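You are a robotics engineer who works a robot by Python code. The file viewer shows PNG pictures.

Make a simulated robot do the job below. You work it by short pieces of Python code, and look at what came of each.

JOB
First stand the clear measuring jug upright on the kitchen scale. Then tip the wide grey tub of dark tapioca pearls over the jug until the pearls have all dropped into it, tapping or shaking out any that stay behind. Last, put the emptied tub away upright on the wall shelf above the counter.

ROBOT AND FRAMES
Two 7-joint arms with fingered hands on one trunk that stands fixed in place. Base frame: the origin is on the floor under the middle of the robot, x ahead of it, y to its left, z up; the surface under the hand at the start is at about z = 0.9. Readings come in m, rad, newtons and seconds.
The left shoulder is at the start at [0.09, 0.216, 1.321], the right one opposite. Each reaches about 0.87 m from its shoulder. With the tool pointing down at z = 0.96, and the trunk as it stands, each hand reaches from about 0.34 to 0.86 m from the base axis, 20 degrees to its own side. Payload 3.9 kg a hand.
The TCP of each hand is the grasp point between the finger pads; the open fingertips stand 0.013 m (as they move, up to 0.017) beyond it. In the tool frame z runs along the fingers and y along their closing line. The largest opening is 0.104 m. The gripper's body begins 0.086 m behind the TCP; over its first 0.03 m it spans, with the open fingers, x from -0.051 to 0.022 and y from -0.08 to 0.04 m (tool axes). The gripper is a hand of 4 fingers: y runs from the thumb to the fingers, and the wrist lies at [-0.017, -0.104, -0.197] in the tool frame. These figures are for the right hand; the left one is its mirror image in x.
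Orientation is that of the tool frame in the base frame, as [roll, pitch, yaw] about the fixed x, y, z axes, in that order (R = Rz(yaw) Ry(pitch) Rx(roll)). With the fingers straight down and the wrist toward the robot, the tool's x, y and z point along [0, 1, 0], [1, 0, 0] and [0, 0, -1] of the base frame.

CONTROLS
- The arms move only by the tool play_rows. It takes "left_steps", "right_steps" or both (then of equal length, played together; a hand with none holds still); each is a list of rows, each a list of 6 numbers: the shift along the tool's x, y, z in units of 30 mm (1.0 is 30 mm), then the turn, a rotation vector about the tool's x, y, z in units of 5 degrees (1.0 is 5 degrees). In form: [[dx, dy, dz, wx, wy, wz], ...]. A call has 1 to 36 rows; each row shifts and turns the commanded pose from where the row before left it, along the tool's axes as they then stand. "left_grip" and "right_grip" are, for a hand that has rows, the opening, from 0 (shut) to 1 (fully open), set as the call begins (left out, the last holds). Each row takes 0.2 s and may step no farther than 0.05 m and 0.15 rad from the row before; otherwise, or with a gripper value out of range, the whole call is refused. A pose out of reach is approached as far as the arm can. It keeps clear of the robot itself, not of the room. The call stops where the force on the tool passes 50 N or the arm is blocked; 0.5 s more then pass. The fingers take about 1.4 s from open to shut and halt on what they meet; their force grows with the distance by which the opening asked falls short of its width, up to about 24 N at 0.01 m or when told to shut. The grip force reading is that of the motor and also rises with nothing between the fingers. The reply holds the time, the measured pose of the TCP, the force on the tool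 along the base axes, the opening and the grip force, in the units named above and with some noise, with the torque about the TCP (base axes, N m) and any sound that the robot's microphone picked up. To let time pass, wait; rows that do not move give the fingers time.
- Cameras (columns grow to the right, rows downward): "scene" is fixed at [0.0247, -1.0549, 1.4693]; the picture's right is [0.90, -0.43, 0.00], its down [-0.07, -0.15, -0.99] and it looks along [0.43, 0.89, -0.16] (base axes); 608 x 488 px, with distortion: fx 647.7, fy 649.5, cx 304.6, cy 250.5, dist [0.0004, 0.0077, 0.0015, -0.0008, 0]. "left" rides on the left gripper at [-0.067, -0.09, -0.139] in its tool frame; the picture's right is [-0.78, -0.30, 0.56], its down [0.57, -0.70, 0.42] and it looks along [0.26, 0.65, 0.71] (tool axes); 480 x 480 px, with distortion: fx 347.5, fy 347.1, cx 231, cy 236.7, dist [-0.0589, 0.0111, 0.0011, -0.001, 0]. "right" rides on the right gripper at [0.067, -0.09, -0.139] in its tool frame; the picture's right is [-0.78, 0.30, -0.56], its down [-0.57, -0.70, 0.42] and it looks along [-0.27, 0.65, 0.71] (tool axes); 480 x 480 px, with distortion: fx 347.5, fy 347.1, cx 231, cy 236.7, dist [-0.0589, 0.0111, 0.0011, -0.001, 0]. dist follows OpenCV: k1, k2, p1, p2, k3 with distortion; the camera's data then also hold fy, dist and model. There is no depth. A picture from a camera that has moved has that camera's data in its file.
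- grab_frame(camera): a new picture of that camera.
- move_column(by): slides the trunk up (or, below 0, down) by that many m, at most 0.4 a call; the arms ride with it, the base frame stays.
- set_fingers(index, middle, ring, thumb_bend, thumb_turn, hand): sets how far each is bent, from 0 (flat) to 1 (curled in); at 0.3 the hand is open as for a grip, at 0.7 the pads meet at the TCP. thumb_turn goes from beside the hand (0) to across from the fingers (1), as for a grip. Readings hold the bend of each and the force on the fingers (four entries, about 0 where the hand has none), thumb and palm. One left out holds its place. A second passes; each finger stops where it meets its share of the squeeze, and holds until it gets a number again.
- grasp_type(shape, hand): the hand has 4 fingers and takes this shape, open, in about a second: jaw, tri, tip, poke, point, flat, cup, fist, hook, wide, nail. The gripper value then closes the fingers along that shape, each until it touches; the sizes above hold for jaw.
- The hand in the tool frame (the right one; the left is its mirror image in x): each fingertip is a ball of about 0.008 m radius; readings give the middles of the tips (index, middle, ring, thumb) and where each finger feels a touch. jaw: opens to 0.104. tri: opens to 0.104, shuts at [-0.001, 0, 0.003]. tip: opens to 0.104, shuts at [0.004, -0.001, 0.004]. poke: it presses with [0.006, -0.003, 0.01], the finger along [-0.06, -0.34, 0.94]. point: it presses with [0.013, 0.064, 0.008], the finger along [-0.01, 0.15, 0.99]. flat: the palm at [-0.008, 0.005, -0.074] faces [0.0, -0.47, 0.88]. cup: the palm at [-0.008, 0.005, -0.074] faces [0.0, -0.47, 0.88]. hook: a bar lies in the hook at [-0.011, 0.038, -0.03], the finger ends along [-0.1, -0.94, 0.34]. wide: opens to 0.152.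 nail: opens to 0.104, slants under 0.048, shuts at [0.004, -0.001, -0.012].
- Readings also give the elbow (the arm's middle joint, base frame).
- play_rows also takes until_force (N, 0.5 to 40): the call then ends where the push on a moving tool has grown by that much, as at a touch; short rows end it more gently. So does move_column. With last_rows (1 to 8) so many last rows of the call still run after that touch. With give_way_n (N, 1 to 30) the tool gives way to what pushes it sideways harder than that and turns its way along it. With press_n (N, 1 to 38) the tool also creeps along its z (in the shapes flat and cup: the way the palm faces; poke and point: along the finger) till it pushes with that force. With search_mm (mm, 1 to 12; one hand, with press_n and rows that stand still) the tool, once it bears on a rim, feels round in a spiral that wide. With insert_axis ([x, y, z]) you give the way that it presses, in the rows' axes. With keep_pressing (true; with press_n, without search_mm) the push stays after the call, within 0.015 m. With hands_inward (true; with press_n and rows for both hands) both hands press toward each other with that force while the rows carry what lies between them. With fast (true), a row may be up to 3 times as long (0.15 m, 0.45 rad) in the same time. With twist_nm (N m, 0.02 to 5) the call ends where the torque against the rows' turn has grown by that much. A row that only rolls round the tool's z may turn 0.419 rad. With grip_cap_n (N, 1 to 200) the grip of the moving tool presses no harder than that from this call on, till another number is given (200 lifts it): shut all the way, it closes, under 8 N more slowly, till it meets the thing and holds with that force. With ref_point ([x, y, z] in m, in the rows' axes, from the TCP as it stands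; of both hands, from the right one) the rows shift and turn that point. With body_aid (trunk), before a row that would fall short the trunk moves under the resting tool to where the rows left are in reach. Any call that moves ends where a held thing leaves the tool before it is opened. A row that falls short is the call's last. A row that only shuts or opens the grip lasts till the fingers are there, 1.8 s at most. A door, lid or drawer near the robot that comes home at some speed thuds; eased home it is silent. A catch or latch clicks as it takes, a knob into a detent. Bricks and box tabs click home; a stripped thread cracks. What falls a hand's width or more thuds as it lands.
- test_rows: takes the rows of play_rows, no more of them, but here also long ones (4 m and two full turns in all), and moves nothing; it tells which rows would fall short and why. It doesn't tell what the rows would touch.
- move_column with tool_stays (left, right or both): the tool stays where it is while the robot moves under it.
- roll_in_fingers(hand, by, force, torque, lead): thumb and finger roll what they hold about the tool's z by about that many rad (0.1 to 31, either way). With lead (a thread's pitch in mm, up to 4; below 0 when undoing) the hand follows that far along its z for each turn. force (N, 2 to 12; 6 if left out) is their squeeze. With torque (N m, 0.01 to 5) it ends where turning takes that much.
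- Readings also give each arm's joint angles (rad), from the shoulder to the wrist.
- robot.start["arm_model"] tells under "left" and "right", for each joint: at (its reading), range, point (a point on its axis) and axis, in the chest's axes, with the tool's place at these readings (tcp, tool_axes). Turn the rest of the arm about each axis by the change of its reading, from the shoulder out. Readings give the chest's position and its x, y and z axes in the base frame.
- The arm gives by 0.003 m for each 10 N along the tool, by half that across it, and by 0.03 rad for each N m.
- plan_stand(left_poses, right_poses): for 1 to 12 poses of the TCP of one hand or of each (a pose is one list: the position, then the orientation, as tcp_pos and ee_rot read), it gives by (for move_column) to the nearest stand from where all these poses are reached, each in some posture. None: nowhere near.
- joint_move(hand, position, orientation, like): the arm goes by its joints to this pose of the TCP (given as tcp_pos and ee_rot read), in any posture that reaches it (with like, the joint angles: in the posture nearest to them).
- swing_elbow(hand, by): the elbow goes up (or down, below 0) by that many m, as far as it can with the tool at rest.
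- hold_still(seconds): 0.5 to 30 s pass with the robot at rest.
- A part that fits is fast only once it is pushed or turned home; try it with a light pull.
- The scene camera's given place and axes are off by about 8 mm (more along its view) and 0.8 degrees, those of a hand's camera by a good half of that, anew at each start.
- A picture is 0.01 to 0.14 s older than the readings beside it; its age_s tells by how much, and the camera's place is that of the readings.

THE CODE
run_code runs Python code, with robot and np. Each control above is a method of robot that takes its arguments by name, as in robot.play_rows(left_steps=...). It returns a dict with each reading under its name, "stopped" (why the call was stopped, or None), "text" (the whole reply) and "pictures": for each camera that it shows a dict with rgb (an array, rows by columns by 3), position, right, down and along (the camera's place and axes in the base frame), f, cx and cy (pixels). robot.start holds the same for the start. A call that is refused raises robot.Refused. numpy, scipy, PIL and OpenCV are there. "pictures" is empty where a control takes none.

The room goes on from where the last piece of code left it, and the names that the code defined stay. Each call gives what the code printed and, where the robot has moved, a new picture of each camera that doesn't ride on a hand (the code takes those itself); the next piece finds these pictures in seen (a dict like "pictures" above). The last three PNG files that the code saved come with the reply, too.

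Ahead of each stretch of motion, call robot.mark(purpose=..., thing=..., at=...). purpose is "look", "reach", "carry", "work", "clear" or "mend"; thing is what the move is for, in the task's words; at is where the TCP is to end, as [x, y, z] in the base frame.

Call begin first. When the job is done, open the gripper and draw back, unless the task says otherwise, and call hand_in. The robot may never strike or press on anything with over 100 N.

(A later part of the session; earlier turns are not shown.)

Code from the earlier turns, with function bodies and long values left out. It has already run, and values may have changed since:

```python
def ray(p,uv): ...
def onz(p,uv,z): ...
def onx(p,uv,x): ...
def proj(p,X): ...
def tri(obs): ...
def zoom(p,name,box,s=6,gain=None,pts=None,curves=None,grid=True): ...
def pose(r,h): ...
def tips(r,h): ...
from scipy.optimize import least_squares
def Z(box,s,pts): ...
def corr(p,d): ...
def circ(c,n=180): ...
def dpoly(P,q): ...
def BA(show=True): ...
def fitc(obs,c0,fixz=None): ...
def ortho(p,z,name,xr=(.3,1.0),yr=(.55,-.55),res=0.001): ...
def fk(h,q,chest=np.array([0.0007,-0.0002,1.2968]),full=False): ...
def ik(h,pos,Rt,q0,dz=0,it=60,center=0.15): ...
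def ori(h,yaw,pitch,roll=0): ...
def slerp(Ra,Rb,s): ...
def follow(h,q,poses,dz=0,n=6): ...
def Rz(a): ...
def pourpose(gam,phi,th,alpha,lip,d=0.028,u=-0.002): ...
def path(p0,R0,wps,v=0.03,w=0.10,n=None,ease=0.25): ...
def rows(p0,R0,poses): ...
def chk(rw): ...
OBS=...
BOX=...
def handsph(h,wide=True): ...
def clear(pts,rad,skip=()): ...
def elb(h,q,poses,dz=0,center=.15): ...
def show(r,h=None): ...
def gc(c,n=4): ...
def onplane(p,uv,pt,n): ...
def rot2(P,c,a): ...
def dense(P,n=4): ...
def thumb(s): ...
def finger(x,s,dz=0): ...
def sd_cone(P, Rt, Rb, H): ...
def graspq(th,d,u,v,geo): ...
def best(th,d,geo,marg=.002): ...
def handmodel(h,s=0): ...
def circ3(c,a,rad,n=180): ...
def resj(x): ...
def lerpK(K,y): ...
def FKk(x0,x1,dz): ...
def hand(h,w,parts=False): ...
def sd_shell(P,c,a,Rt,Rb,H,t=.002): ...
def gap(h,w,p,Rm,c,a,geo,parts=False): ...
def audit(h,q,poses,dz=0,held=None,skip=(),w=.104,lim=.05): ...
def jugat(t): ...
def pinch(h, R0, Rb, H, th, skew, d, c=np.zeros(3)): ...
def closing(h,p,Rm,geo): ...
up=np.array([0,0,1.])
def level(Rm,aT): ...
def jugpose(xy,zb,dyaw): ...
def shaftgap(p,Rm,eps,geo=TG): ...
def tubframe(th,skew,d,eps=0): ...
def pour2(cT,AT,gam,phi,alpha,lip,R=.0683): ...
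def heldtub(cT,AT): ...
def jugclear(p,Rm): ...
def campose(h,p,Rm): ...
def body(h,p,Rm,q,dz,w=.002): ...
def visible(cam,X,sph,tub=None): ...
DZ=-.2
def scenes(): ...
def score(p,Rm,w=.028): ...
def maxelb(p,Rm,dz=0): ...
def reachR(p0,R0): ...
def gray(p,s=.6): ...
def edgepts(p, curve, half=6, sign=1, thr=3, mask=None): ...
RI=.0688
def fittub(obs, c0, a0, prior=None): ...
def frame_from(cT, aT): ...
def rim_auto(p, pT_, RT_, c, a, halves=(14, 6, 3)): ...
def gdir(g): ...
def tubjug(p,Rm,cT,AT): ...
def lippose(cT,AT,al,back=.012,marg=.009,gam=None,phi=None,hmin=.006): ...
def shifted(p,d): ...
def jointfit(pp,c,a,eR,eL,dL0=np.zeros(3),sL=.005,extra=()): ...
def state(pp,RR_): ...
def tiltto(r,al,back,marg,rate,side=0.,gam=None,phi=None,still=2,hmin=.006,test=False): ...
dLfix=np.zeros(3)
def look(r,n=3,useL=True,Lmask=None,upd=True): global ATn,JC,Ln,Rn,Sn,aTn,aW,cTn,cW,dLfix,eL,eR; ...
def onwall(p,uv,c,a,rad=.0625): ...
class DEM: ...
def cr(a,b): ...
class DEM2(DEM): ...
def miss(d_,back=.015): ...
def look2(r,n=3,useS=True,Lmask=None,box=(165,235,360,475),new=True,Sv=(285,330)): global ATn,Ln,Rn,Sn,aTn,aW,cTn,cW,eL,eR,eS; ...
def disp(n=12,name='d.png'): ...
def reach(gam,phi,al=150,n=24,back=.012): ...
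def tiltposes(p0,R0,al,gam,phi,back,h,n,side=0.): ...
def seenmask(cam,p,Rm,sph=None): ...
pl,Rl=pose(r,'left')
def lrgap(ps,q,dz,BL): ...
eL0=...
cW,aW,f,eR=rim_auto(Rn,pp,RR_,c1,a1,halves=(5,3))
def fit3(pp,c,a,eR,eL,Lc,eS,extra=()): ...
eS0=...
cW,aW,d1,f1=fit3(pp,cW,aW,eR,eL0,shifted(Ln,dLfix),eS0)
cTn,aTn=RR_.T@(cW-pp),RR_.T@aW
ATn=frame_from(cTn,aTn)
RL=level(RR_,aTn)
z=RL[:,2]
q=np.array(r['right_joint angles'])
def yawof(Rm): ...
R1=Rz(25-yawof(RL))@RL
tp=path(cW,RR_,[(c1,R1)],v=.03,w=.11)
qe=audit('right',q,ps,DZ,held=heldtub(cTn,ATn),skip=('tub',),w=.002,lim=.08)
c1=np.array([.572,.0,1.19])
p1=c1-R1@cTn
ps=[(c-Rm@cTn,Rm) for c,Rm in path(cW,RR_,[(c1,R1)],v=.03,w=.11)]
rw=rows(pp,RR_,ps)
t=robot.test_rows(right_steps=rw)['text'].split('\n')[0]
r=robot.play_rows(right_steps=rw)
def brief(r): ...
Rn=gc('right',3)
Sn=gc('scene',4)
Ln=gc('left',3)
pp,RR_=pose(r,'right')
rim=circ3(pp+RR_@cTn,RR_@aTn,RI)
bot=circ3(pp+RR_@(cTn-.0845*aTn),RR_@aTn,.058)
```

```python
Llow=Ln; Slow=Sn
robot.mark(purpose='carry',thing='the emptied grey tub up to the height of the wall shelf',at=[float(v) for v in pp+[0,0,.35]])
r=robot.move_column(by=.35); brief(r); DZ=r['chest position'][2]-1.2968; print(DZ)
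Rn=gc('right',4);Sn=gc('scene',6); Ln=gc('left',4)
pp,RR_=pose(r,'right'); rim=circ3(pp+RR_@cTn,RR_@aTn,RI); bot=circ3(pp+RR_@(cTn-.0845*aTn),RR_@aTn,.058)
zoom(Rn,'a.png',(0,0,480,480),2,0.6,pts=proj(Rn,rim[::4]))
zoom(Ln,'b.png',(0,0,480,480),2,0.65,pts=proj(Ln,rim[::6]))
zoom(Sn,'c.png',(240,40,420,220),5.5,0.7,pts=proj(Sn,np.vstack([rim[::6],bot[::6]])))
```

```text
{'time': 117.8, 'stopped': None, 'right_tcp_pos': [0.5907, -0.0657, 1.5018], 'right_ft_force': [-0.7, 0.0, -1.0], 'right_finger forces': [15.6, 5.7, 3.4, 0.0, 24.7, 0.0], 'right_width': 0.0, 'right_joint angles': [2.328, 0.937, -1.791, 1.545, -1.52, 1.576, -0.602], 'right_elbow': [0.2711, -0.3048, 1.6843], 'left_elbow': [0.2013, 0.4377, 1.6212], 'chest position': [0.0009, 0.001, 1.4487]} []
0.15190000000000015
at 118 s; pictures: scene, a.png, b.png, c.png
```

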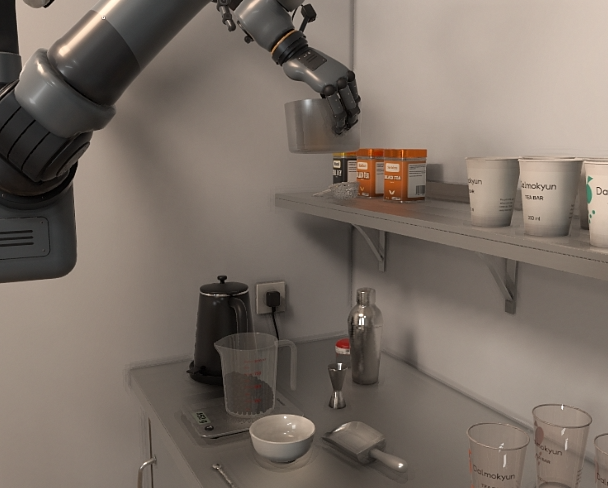

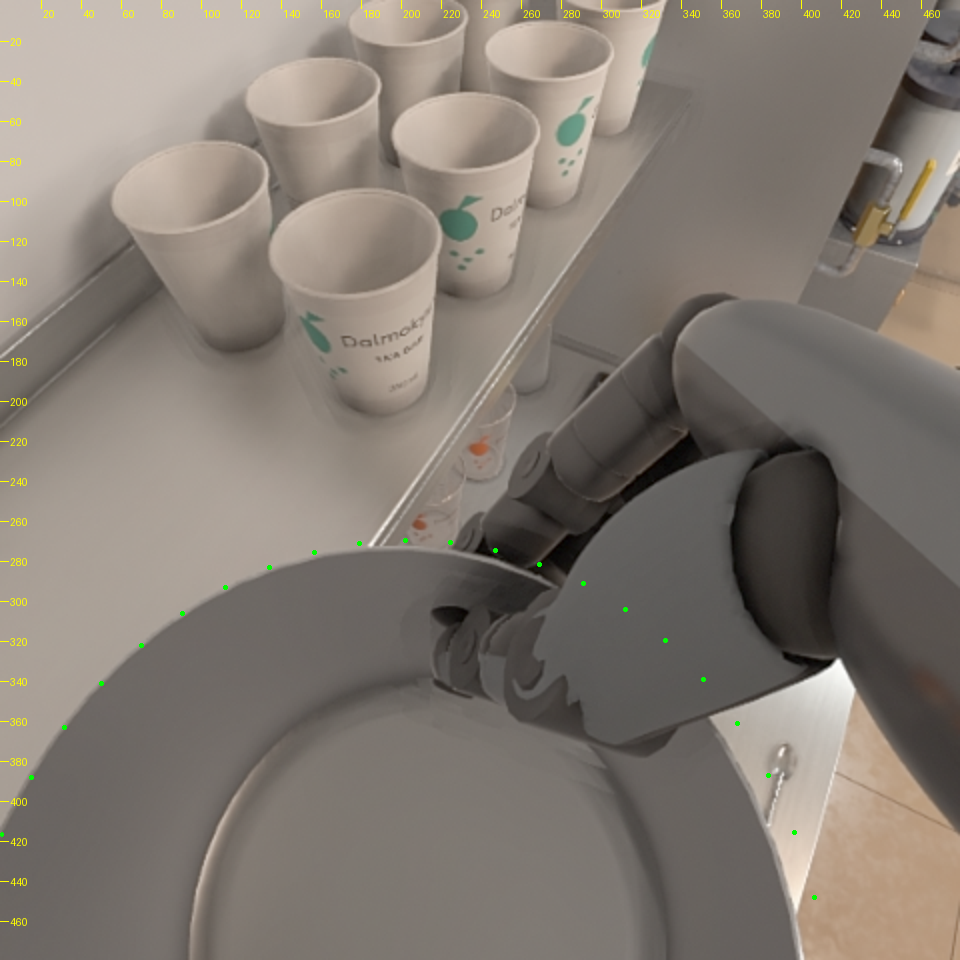

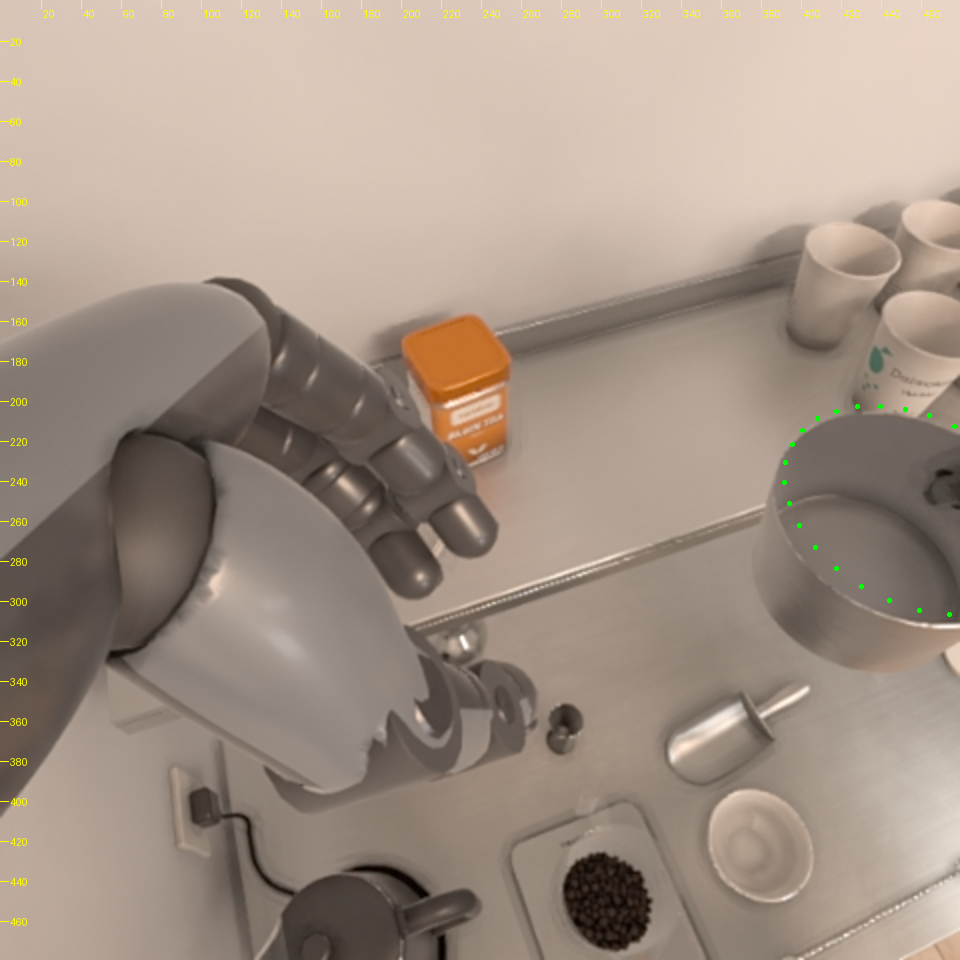

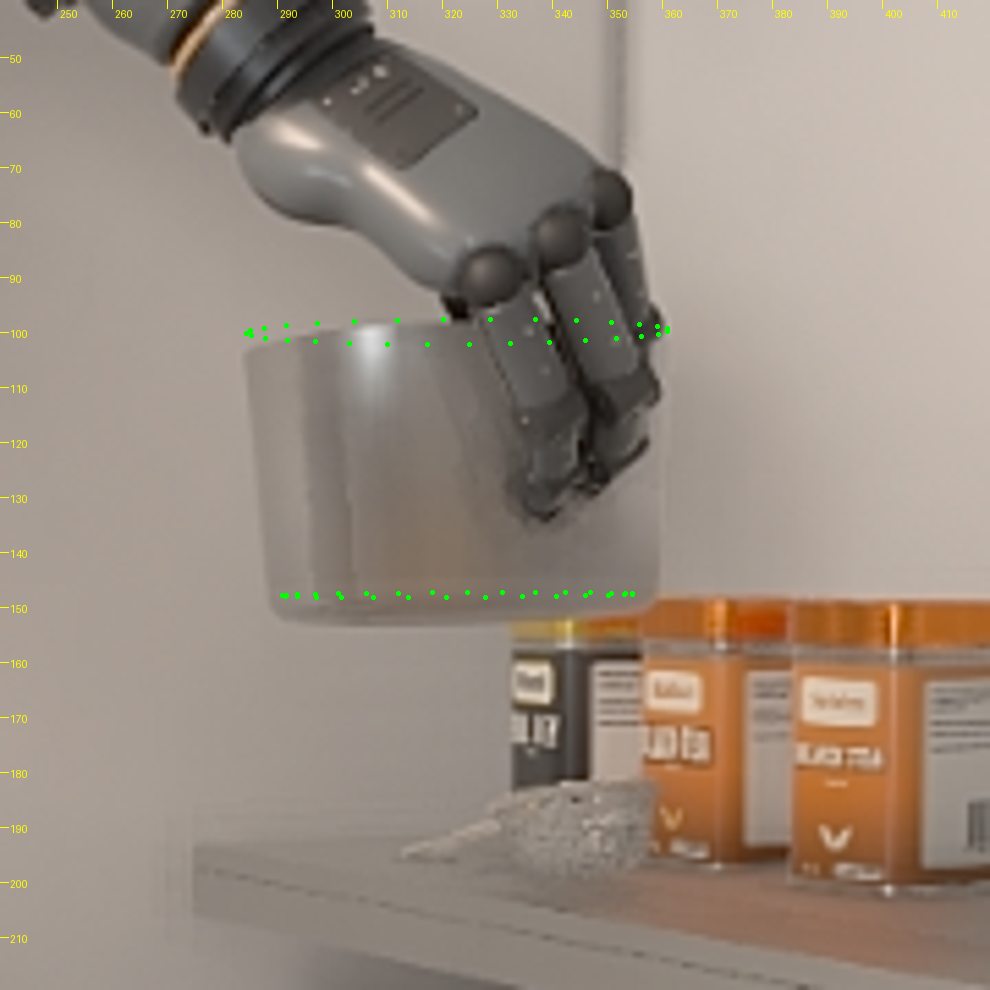

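```python
cW,aW,f,eR=rim_auto(Rn,pp,RR_,pp+RR_@cTn,RR_@aTn,halves=(12,5,3))
eL0=np.array([[388,240],[393,226],[404,213],[430,206.5],[460,208.5],[478,216],[392,262],[408,283],[432,300],[460,311],[478,313]],float)
eS0=np.array([[284,102.3],[290,100.8],[300,99.2],[310,98.3],[319,97.8]],float)
cW,aW,d1,f1=fit3(pp,cW,aW,eR,eL0,Ln,eS0)
print(cW,aW,d1,np.abs(f1).mean(),f1[-16:],'tilt',np.degrees(np.arccos(aW[2])),'depth',(cW-pp)@aW)
rim=circ3(cW,aW,RI); bot=circ3(cW-.0845*aW,aW,.058); b2=circ3(cW-.078*aW,aW,.0645)
zoom(Sn,'c.png',(270,75,375,170),9,0.7,pts=proj(Sn,np.vstack([rim[::6],bot[::6],b2[::12]])))
edge=np.array([[.697,y,1.329] for y in np.linspace(-.6,.4,101)]); back=np.array([[.945,y,1.329] for y in np.linspace(-.6,.4,101)])
tgt=np.array([.805,-.012,1.329])
cups=[circ3(np.array([x,y,1.44]),up,.04) for x,y in ()]
zoom(Ln,'b.png',(180,80,480,380),3.3,0.65,pts=np.vstack([proj(shifted(Ln,d1),rim[::6]),proj(Ln,edge[30::2]),proj(Ln,back[30::2])]),curves=[proj(Ln,circ3(tgt,up,.07))])
zoom(Rn,'a.png',(0,0,480,480),2,0.6,pts=np.vstack([proj(Rn,rim[::4]),proj(Rn,edge[:60:2]),proj(Rn,back[:60:2])]),curves=[proj(Rn,circ3(tgt,up,.07))])
```

```text
[0.5752 0.0036 1.5351] [-0.0023  0.0458  0.9989] [ 0.0039 -0.0005 -0.0001] 0.23921577556797963 [ 0.4558 -0.2477  0.7616 -1.0374  0.3161  0.038   0.458  -0.7274 -1.1278
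  0.3698  1.362  -0.5898  0.3702 -0.0174 -0.144  -0.1883] tilt 2.626853928551789 depth 0.036505834391908985
at 118 s; pictures: c.png, b.png, a.png
```

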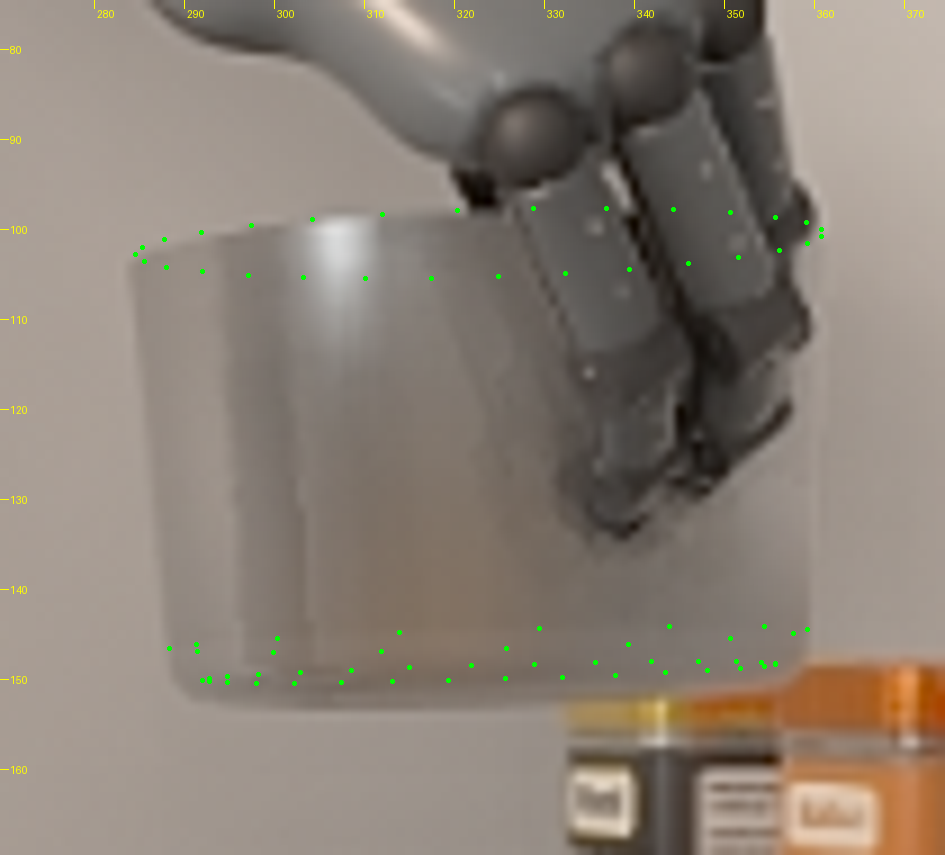

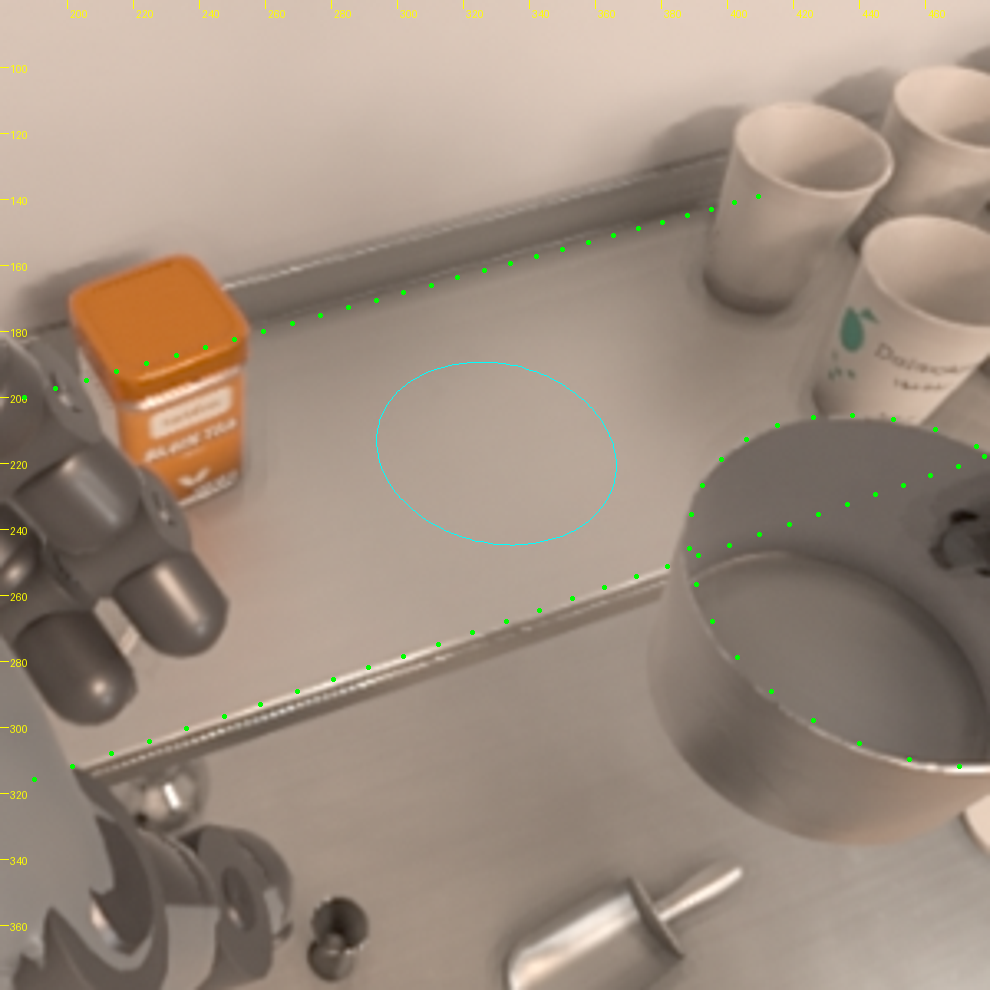

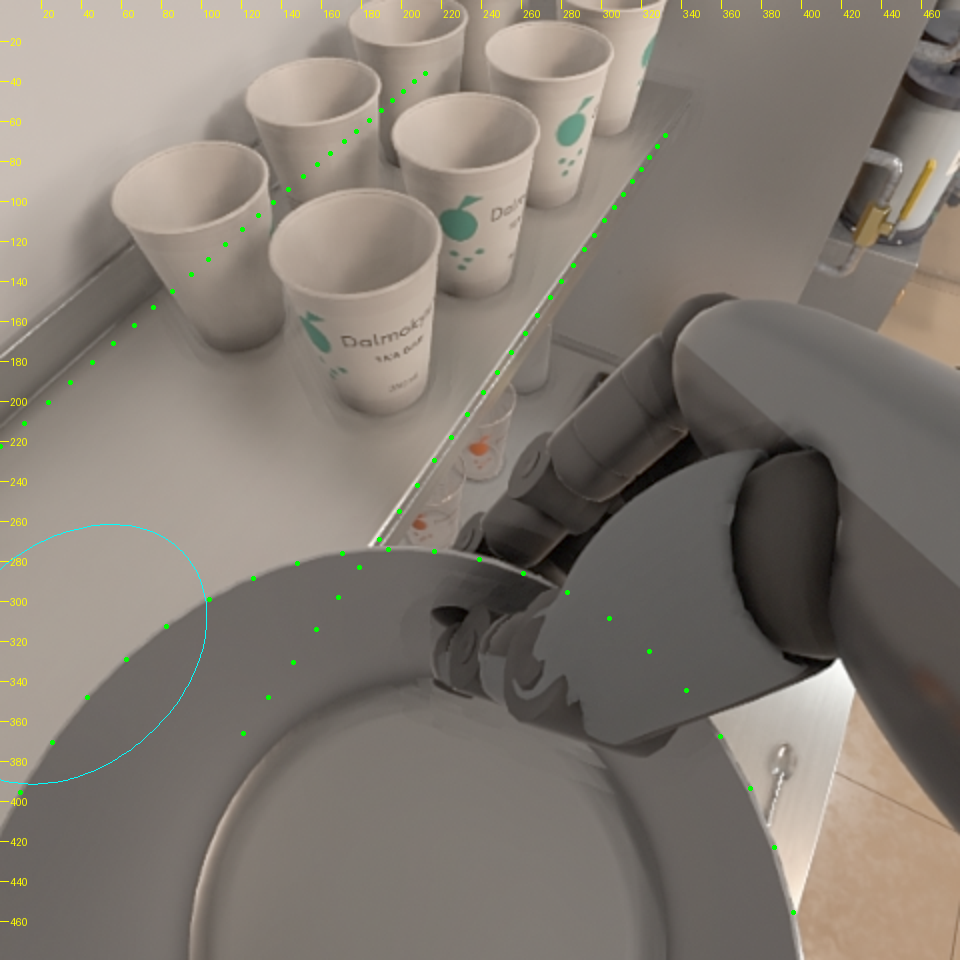

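```python
cTn,aTn=RR_.T@(cW-pp),RR_.T@aW; ATn=frame_from(cTn,aTn); HT=.09
R2=level(RR_,aTn); q=np.array(r['right_joint angles'])
cH=np.array([.808,-.012,1.329+HT+.013])
tp=path(cW,RR_,[(np.array([.73,-.006,1.485]),R2),(cH,R2)],v=.028,w=.1,ease=.3)
ps=[(c-Rm@cTn,Rm) for c,Rm in tp]
held=np.vstack([heldtub(cTn,ATn),circ3(cTn-HT*aTn,aTn,.062,48)])
for c,_ in tp: print(c.round(3),end=' ')
print()
qe=audit('right',q,ps,DZ,held=held,skip=('tub',),w=.03,lim=.1); print(qe)
rw=rows(pp,RR_,ps); print(chk(rw),robot.test_rows(right_steps=rw)['text'])
ph=ps[-1][0]
ret=[(ph+[0,0,-.013],R2),(ph+[0,0,.02],R2),(ph+[0,0,.055],R2),(ph+[-.05,-.01,.08],R2),(ph+[-.25,-.05,.08],R2)]
print(robot.test_rows(right_steps=rows(pp,RR_,ps+ret))['text'])
print('left-right',lrgap(ps+ret,q,DZ,body('left',*pose(r,'left'),np.array(r['left_joint angles']),DZ,.104)))
```

```text
[0.578 0.003 1.535] [0.588 0.003 1.533] [0.604 0.002 1.53 ] [0.625 0.001 1.525] [ 0.651 -0.001  1.517] [ 0.675 -0.002  1.508] [ 0.699 -0.004  1.499] [ 0.723 -0.006  1.488] [ 0.746 -0.007  1.477] [ 0.768 -0.009  1.463] [ 0.786 -0.01   1.45 ] [ 0.798 -0.011  1.44 ] [ 0.806 -0.012  1.434] [ 0.808 -0.012  1.432] 
ik err 0.000 margin 0.20 {('hand', 'shelf'): (0.035, 13), ('hand', 'pcups'): (0.048, 13), ('held', 'shelf'): (0.013, 13), ('held', 'wall'): (0.074, 13), ('held', 'tin'): (0.069, 13)}
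[ 1.8341  0.2915 -1.6588  0.2361 -1.6735  1.2805 -1.1777]
(14, np.float64(0.0267), np.float64(0.009)) every row is in reach
right fingertips at the last pose, as now bent (base frame): [[0.831, -0.081, 1.397], [0.817, -0.085, 1.386], [0.799, -0.085, 1.379], [0.821, -0.07, 1.396]]
right hand would fall short: row 17 (row 17: joint 4 at its end (1 is at the shoulder); short by 0.012 m and 0.0 rad; another posture of the arm reaches the last pose; with body_aid the robot looks for a place from which the rows are in reach)
right fingertips at the last pose, as now bent (base frame): [[0.581, -0.131, 1.477], [0.567, -0.134, 1.466], [0.549, -0.134, 1.458], [0.571, -0.12, 1.476]]
left-right [0.233, 0.234, 0.236, 0.235, 0.233, 0.233, 0.235, 0.24, 0.247, 0.256, 0.265, 0.273, 0.278, 0.279, 0.285, 0.272, 0.262, 0.255, 0.305]
at 118 s; pictures: scene
```

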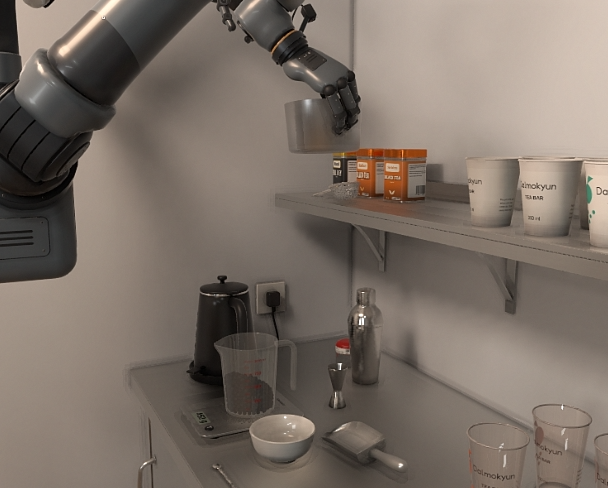

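```python
cH=np.array([.79,-.02,1.329+HT+.013])
tp=path(cW,RR_,[(np.array([.72,-.012,1.482]),R2),(cH,R2)],v=.028,w=.1,ease=.3)
ps=[(c-Rm@cTn,Rm) for c,Rm in tp]
qe=audit('right',q,ps,DZ,held=held,skip=('tub',),w=.03,lim=.1); print(qe)
ph=ps[-1][0]; pd=ph+[0,0,-.013]; cD=cH+[0,0,-.013]
def relgap(p,Rm,w,c):
    hs=hand('right',w); P=p+hs[:,:3]@Rm.T; return round(float((sd_shell(P,c,up,.07,.064,HT)-hs[:,3]).min()),4)
for w in (.02,.028,.036,.045):
    print(w,[relgap(pd+[0,0,z],R2,w,cD) for z in (0,.01,.02,.03,.04,.05,.06,.07)])
ret=[(pd,R2)]+path(pd,R2,[(pd+[-.004,0,.04],R2),(pd+[-.04,-.012,.08],R2),(pd+[-.24,-.08,.085],R2)],v=.03)
print([relgap(p,Rm,.03,cD) for p,Rm in ret])
print(robot.test_rows(right_steps=rows(pp,RR_,ps+ret))['text'])
audit('right',qe,ret,DZ,skip=('tub',),w=.03,lim=.1)
```

```text
ik err 0.000 margin 0.43 {('hand', 'shelf'): (0.035, 12), ('hand', 'pcups'): (0.041, 12), ('held', 'shelf'): (0.013, 12), ('held', 'wall'): (0.092, 12), ('held', 'tin'): (0.081, 12)}
[ 1.8652  0.4683 -1.6917  0.5567 -1.6817  1.2953 -1.0312]
0.02 [0.0058, 0.0064, 0.0071, 0.0078, 0.0075, 0.0069, 0.0085, 0.0119]
0.028 [0.0079, 0.0104, 0.011, 0.0117, 0.0114, 0.0108, 0.0123, 0.0147]
0.036 [0.0089, 0.0143, 0.015, 0.0157, 0.0154, 0.0147, 0.0161, 0.0179]
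0.045 [0.0099, 0.0161, 0.0194, 0.0201, 0.0199, 0.0192, 0.0203, 0.0216]
[0.0082, 0.0107, 0.0121, 0.0121, 0.0185, 0.0367, 0.0395, 0.05, 0.0675, 0.0901, 0.1165, 0.146, 0.1688, 0.1831, 0.188]
every row is in reach
right fingertips at the last pose, as now bent (base frame): [[0.573, -0.169, 1.469], [0.559, -0.172, 1.458], [0.541, -0.172, 1.451], [0.563, -0.157, 1.468]]
ik err 0.000 margin 0.43 {('hand', 'shelf'): (0.022, 0), ('hand', 'pcups'): (0.035, 0)}
at 118 s; pictures: scene
```

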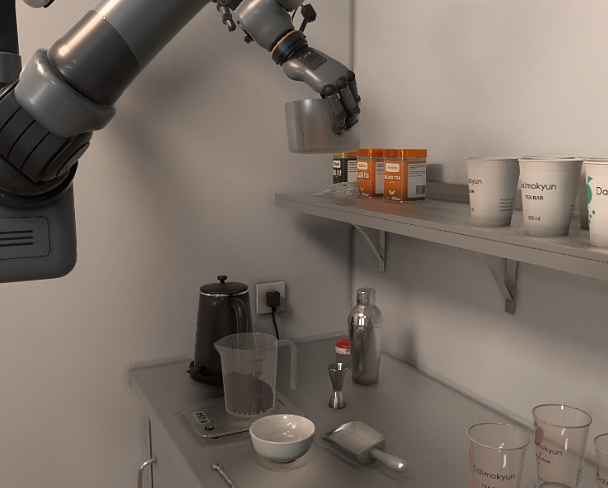

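```python
cH=np.array([.79,-.014,1.329+HT+.013])
tp=path(cW,RR_,[(np.array([.72,-.008,1.482]),R2),(cH,R2)],v=.028,w=.1,ease=.3)
ps=[(c-Rm@cTn,Rm) for c,Rm in tp]; ph=ps[-1][0]; pd=ph+[0,0,-.013]
ret=[(pd,R2)]+path(pd,R2,[(pd+[-.004,0,.04],R2),(pd+[-.04,-.012,.08],R2),(pd+[-.24,-.08,.085],R2)],v=.03)
t=robot.test_rows(right_steps=rows(pp,RR_,ps+ret))['text'].split('\n')[0]; print(t); assert 'every row' in t
robot.mark(purpose='carry',thing='the emptied grey tub onto the wall shelf',at=[float(v) for v in pd])
r=robot.play_rows(right_steps=rows(pp,RR_,ps)); brief(r)
Rn=gc('right',3);Sn=gc('scene',5); Ln=gc('left',3)
pp,RR_=pose(r,'right'); rim=circ3(pp+RR_@cTn,RR_@aTn,RI); bot=circ3(pp+RR_@(cTn-HT*aTn),RR_@aTn,.058)
print(pp+RR_@cTn,RR_@aTn)
zoom(Rn,'a.png',(0,0,480,480),2,0.6,pts=proj(Rn,rim[::4]))
zoom(Ln,'b.png',(180,80,480,380),3.3,0.65,pts=proj(Ln,rim[::6]))
zoom(Sn,'c.png',(350,110,500,240),6.5,0.7,pts=proj(Sn,np.vstack([rim[::6],bot[::6]])))
```

```text
every row is in reach
{'time': 120.8, 'stopped': None, 'right_tcp_pos': [0.8037, -0.0815, 1.3954], 'right_ft_force': [0.1, -0.1, -2.0], 'right_finger forces': [15.7, 6.1, 4.0, 0.0, 25.5, 0.0], 'right_width': 0.0, 'right_joint angles': [1.899, 0.45, -1.796, 0.552, -1.583, 1.276, -1.023], 'right_elbow': [0.3639, -0.2026, 1.5629], 'left_elbow': [0.2013, 0.4377, 1.6212], 'chest position': [0.0007, 0.0011, 1.4487]} []
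[ 0.7883 -0.0137  1.4317] [-0.0013  0.0024  1.    ]
at 121 s; pictures: scene, a.png, b.png, c.png
```

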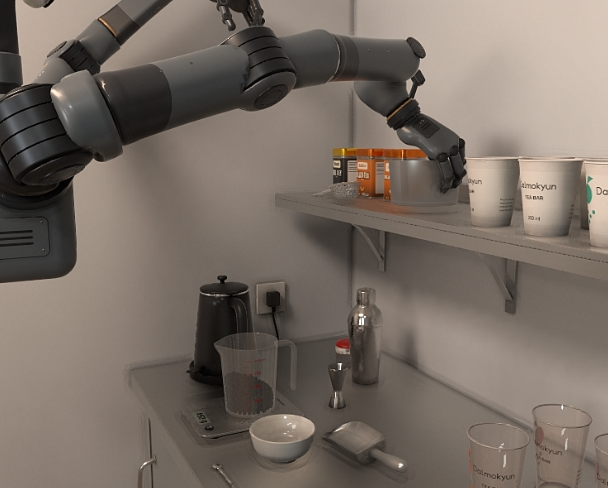

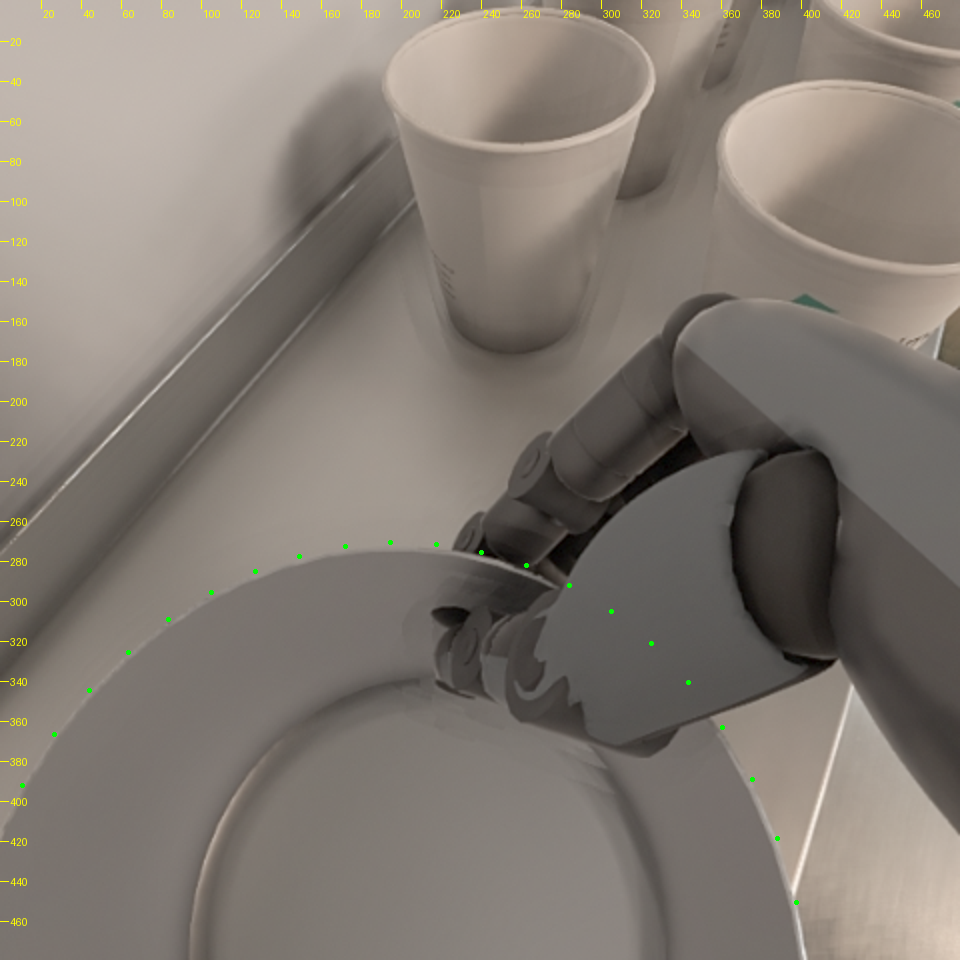

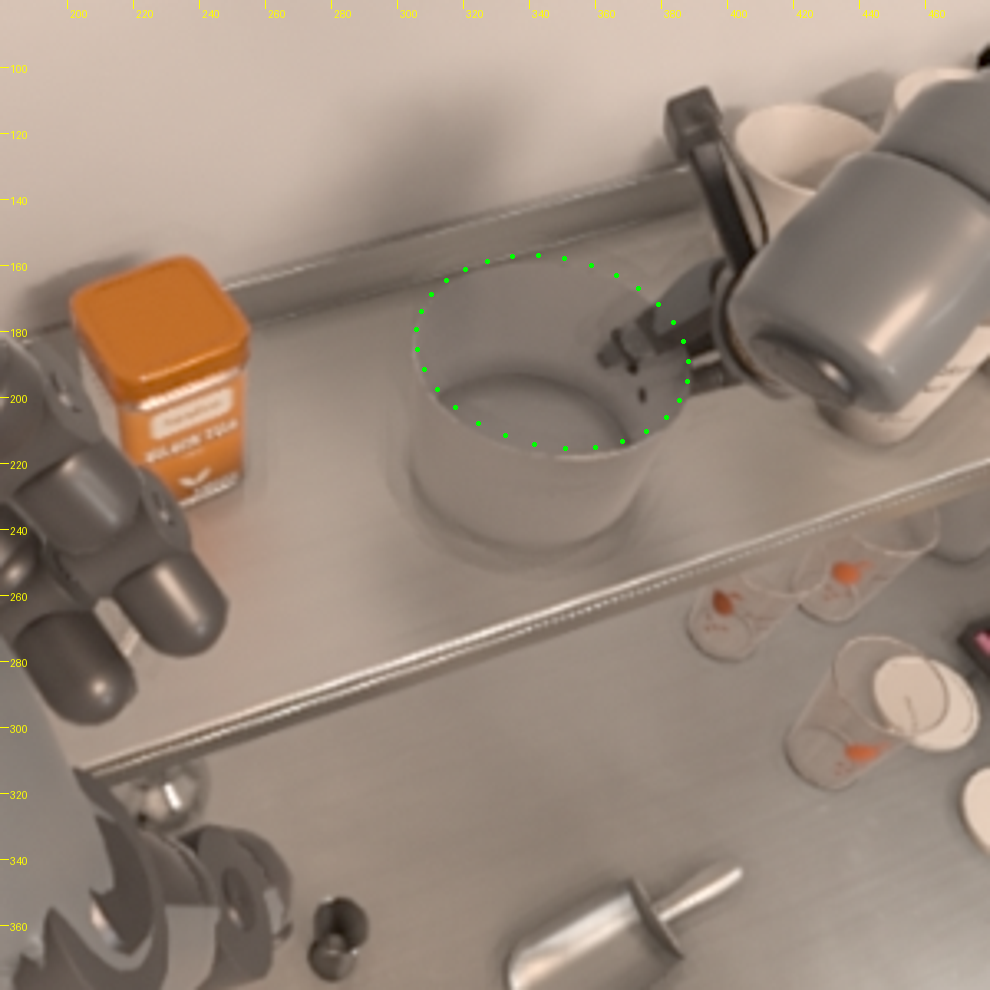

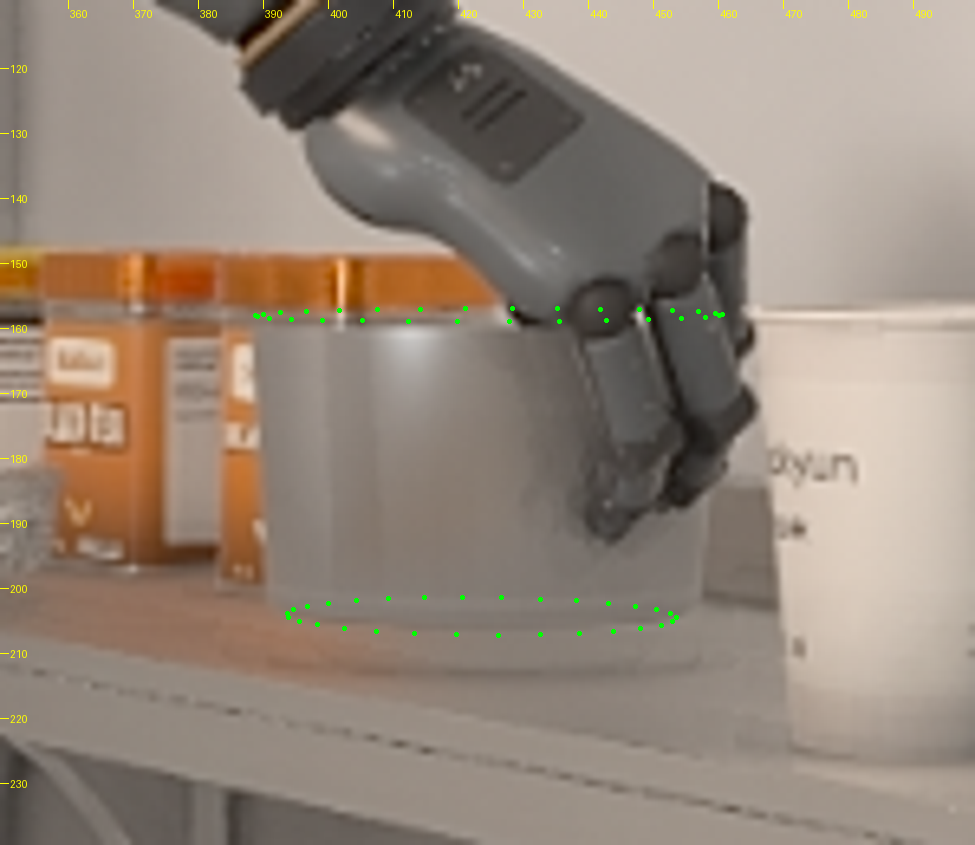

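```python
ps=[(pp+[0,0,-.003*i],RR_) for i in range(1,8)]
robot.mark(purpose='carry',thing='set the emptied grey tub down upright on the wall shelf',at=[float(v) for v in pp+[0,0,-.012]])
r=robot.play_rows(right_steps=rows(pp,RR_,ps),until_force=2.5); brief(r)
Rn=gc('right',3);Sn=gc('scene',5); Ln=gc('left',3)
pp,RR_=pose(r,'right'); rim=circ3(pp+RR_@cTn,RR_@aTn,RI); bot=circ3(pp+RR_@(cTn-HT*aTn),RR_@aTn,.058)
print(pp+RR_@cTn,RR_@aTn,r['right_torque'])
zoom(Rn,'a.png',(0,0,480,480),2,0.6,pts=proj(Rn,rim[::4]))
zoom(Sn,'c.png',(350,110,500,240),6.5,0.7,pts=proj(Sn,np.vstack([rim[::6],bot[::6]])))
```

```text
{'time': 122.7, 'stopped': "stopped in row 7 (right hand): the force on the tool changed by as much as was asked; the commanded pose now lies on the row's line, as far along as the tool got", 'right_tcp_pos': [0.8044, -0.0829, 1.3824], 'right_ft_force': [0.5, 0.3, -1.0], 'right_finger forces': [15.8, 5.9, 3.5, 0.0, 25.1, 0.0], 'right_width': 0.0, 'right_joint angles': [1.883, 0.456, -1.803, 0.574, -1.592, 1.257, -0.998], 'right_elbow': [0.3685, -0.206, 1.5564], 'left_elbow': [0.2013, 0.4377, 1.6212], 'chest position': [0.0006, 0.001, 1.4487]} []
[ 0.7889 -0.0152  1.419 ] [-0.001  -0.0009  1.    ] [-0.05, 0.01, 0.01]
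at 123 s; pictures: scene, a.png, c.png
```

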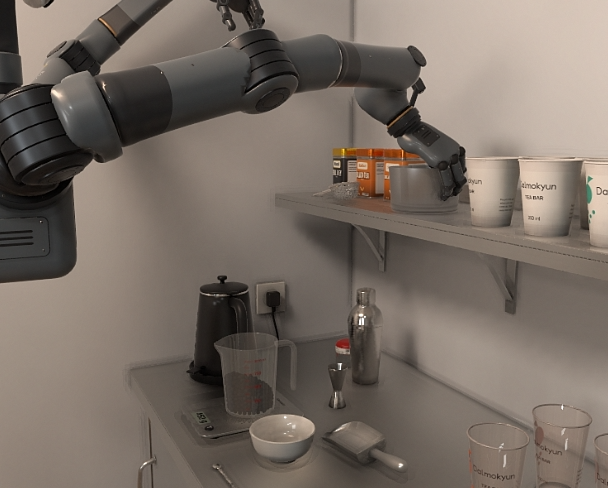

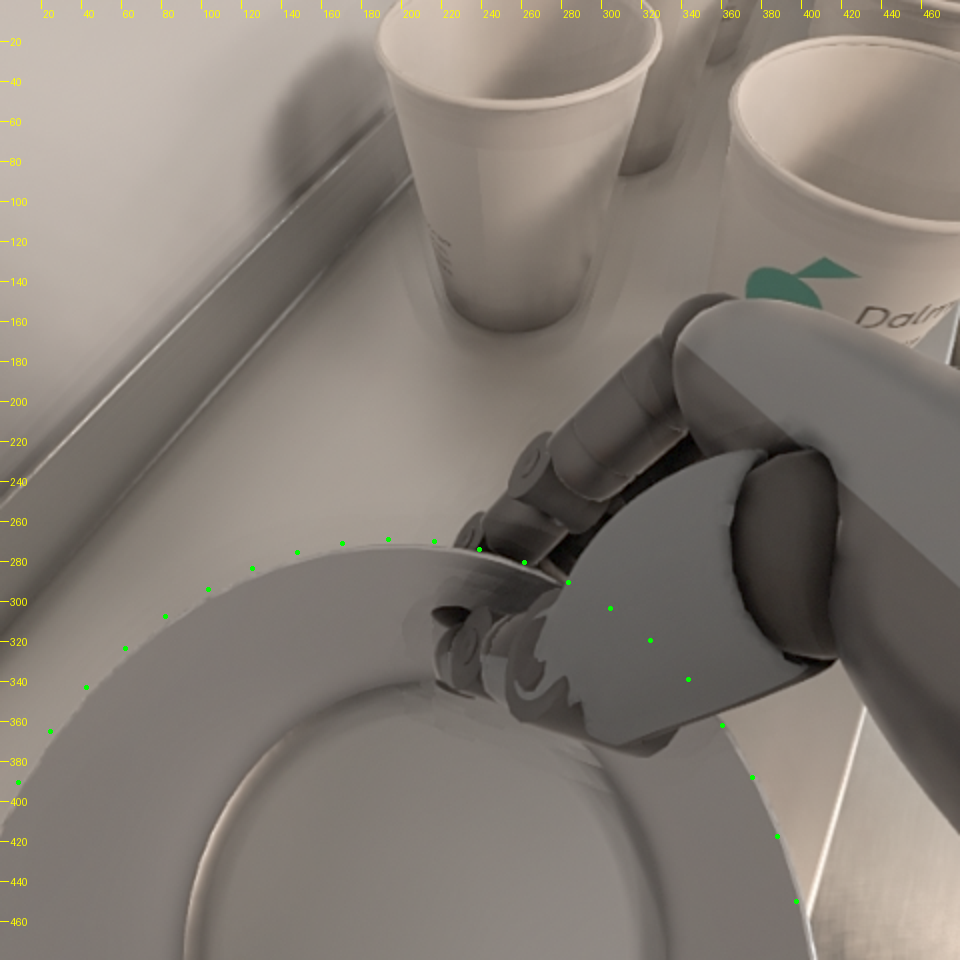

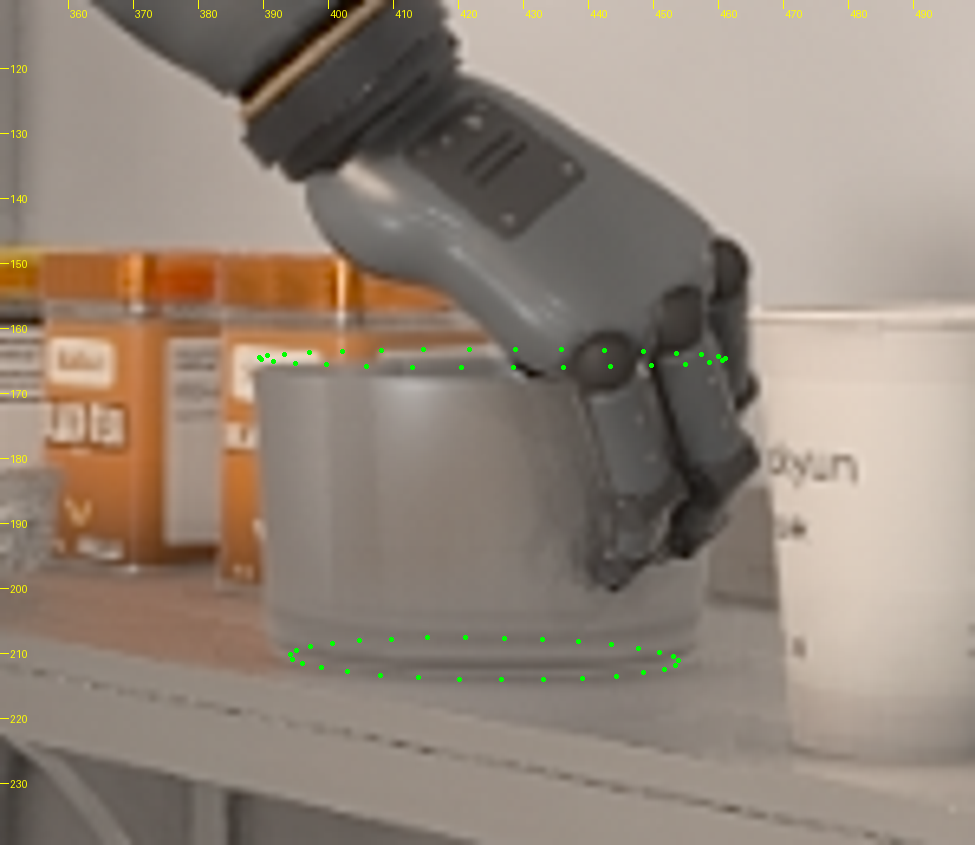

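```python
cD=pp+RR_@cTn
out=path(pp,RR_,[(pp+[-.003,0,.042],RR_),(pp+[-.045,-.008,.085],RR_)],v=.022)
print([relgap(p,Rm,.03,cD) for p,Rm in out])
rw=[[0]*6]*4+rows(pp,RR_,out)
t=robot.test_rows(right_steps=rw)['text'].split('\n')[0]; print(t); assert 'every row' in t
robot.mark(purpose='clear',thing='the emptied grey tub on the wall shelf',at=[float(v) for v in out[-1][0]])
r=robot.play_rows(right_steps=rw,right_grip=.29); brief(r)
Rn=gc('right',3);Sn=gc('scene',5); Ln=gc('left',3)
zoom(Rn,'a.png',(0,0,480,480),2,0.6)
zoom(Ln,'b.png',(180,80,480,380),3.3,0.65)
zoom(Sn,'c.png',(350,90,500,240),6.5,0.7)
```

```text
[0.0111, 0.0125, 0.0119, 0.013, 0.0228, 0.0344, 0.0386]
every row is in reach
{'time': 126.6, 'stopped': None, 'right_tcp_pos': [0.7599, -0.0909, 1.4669], 'right_ft_force': [0.2, 0.2, 0.7], 'right_finger forces': [0.0, 0.0, 0.0, 0.1, 0.1, 0.0], 'right_width': 0.0306, 'right_joint angles': [2.044, 0.642, -1.777, 0.827, -1.578, 1.382, -0.96], 'right_elbow': [0.3417, -0.2448, 1.6177], 'left_elbow': [0.2013, 0.4377, 1.6212], 'chest position': [0.0005, 0.0014, 1.4487]} []
at 127 s; pictures: scene, a.png, b.png, c.png
```

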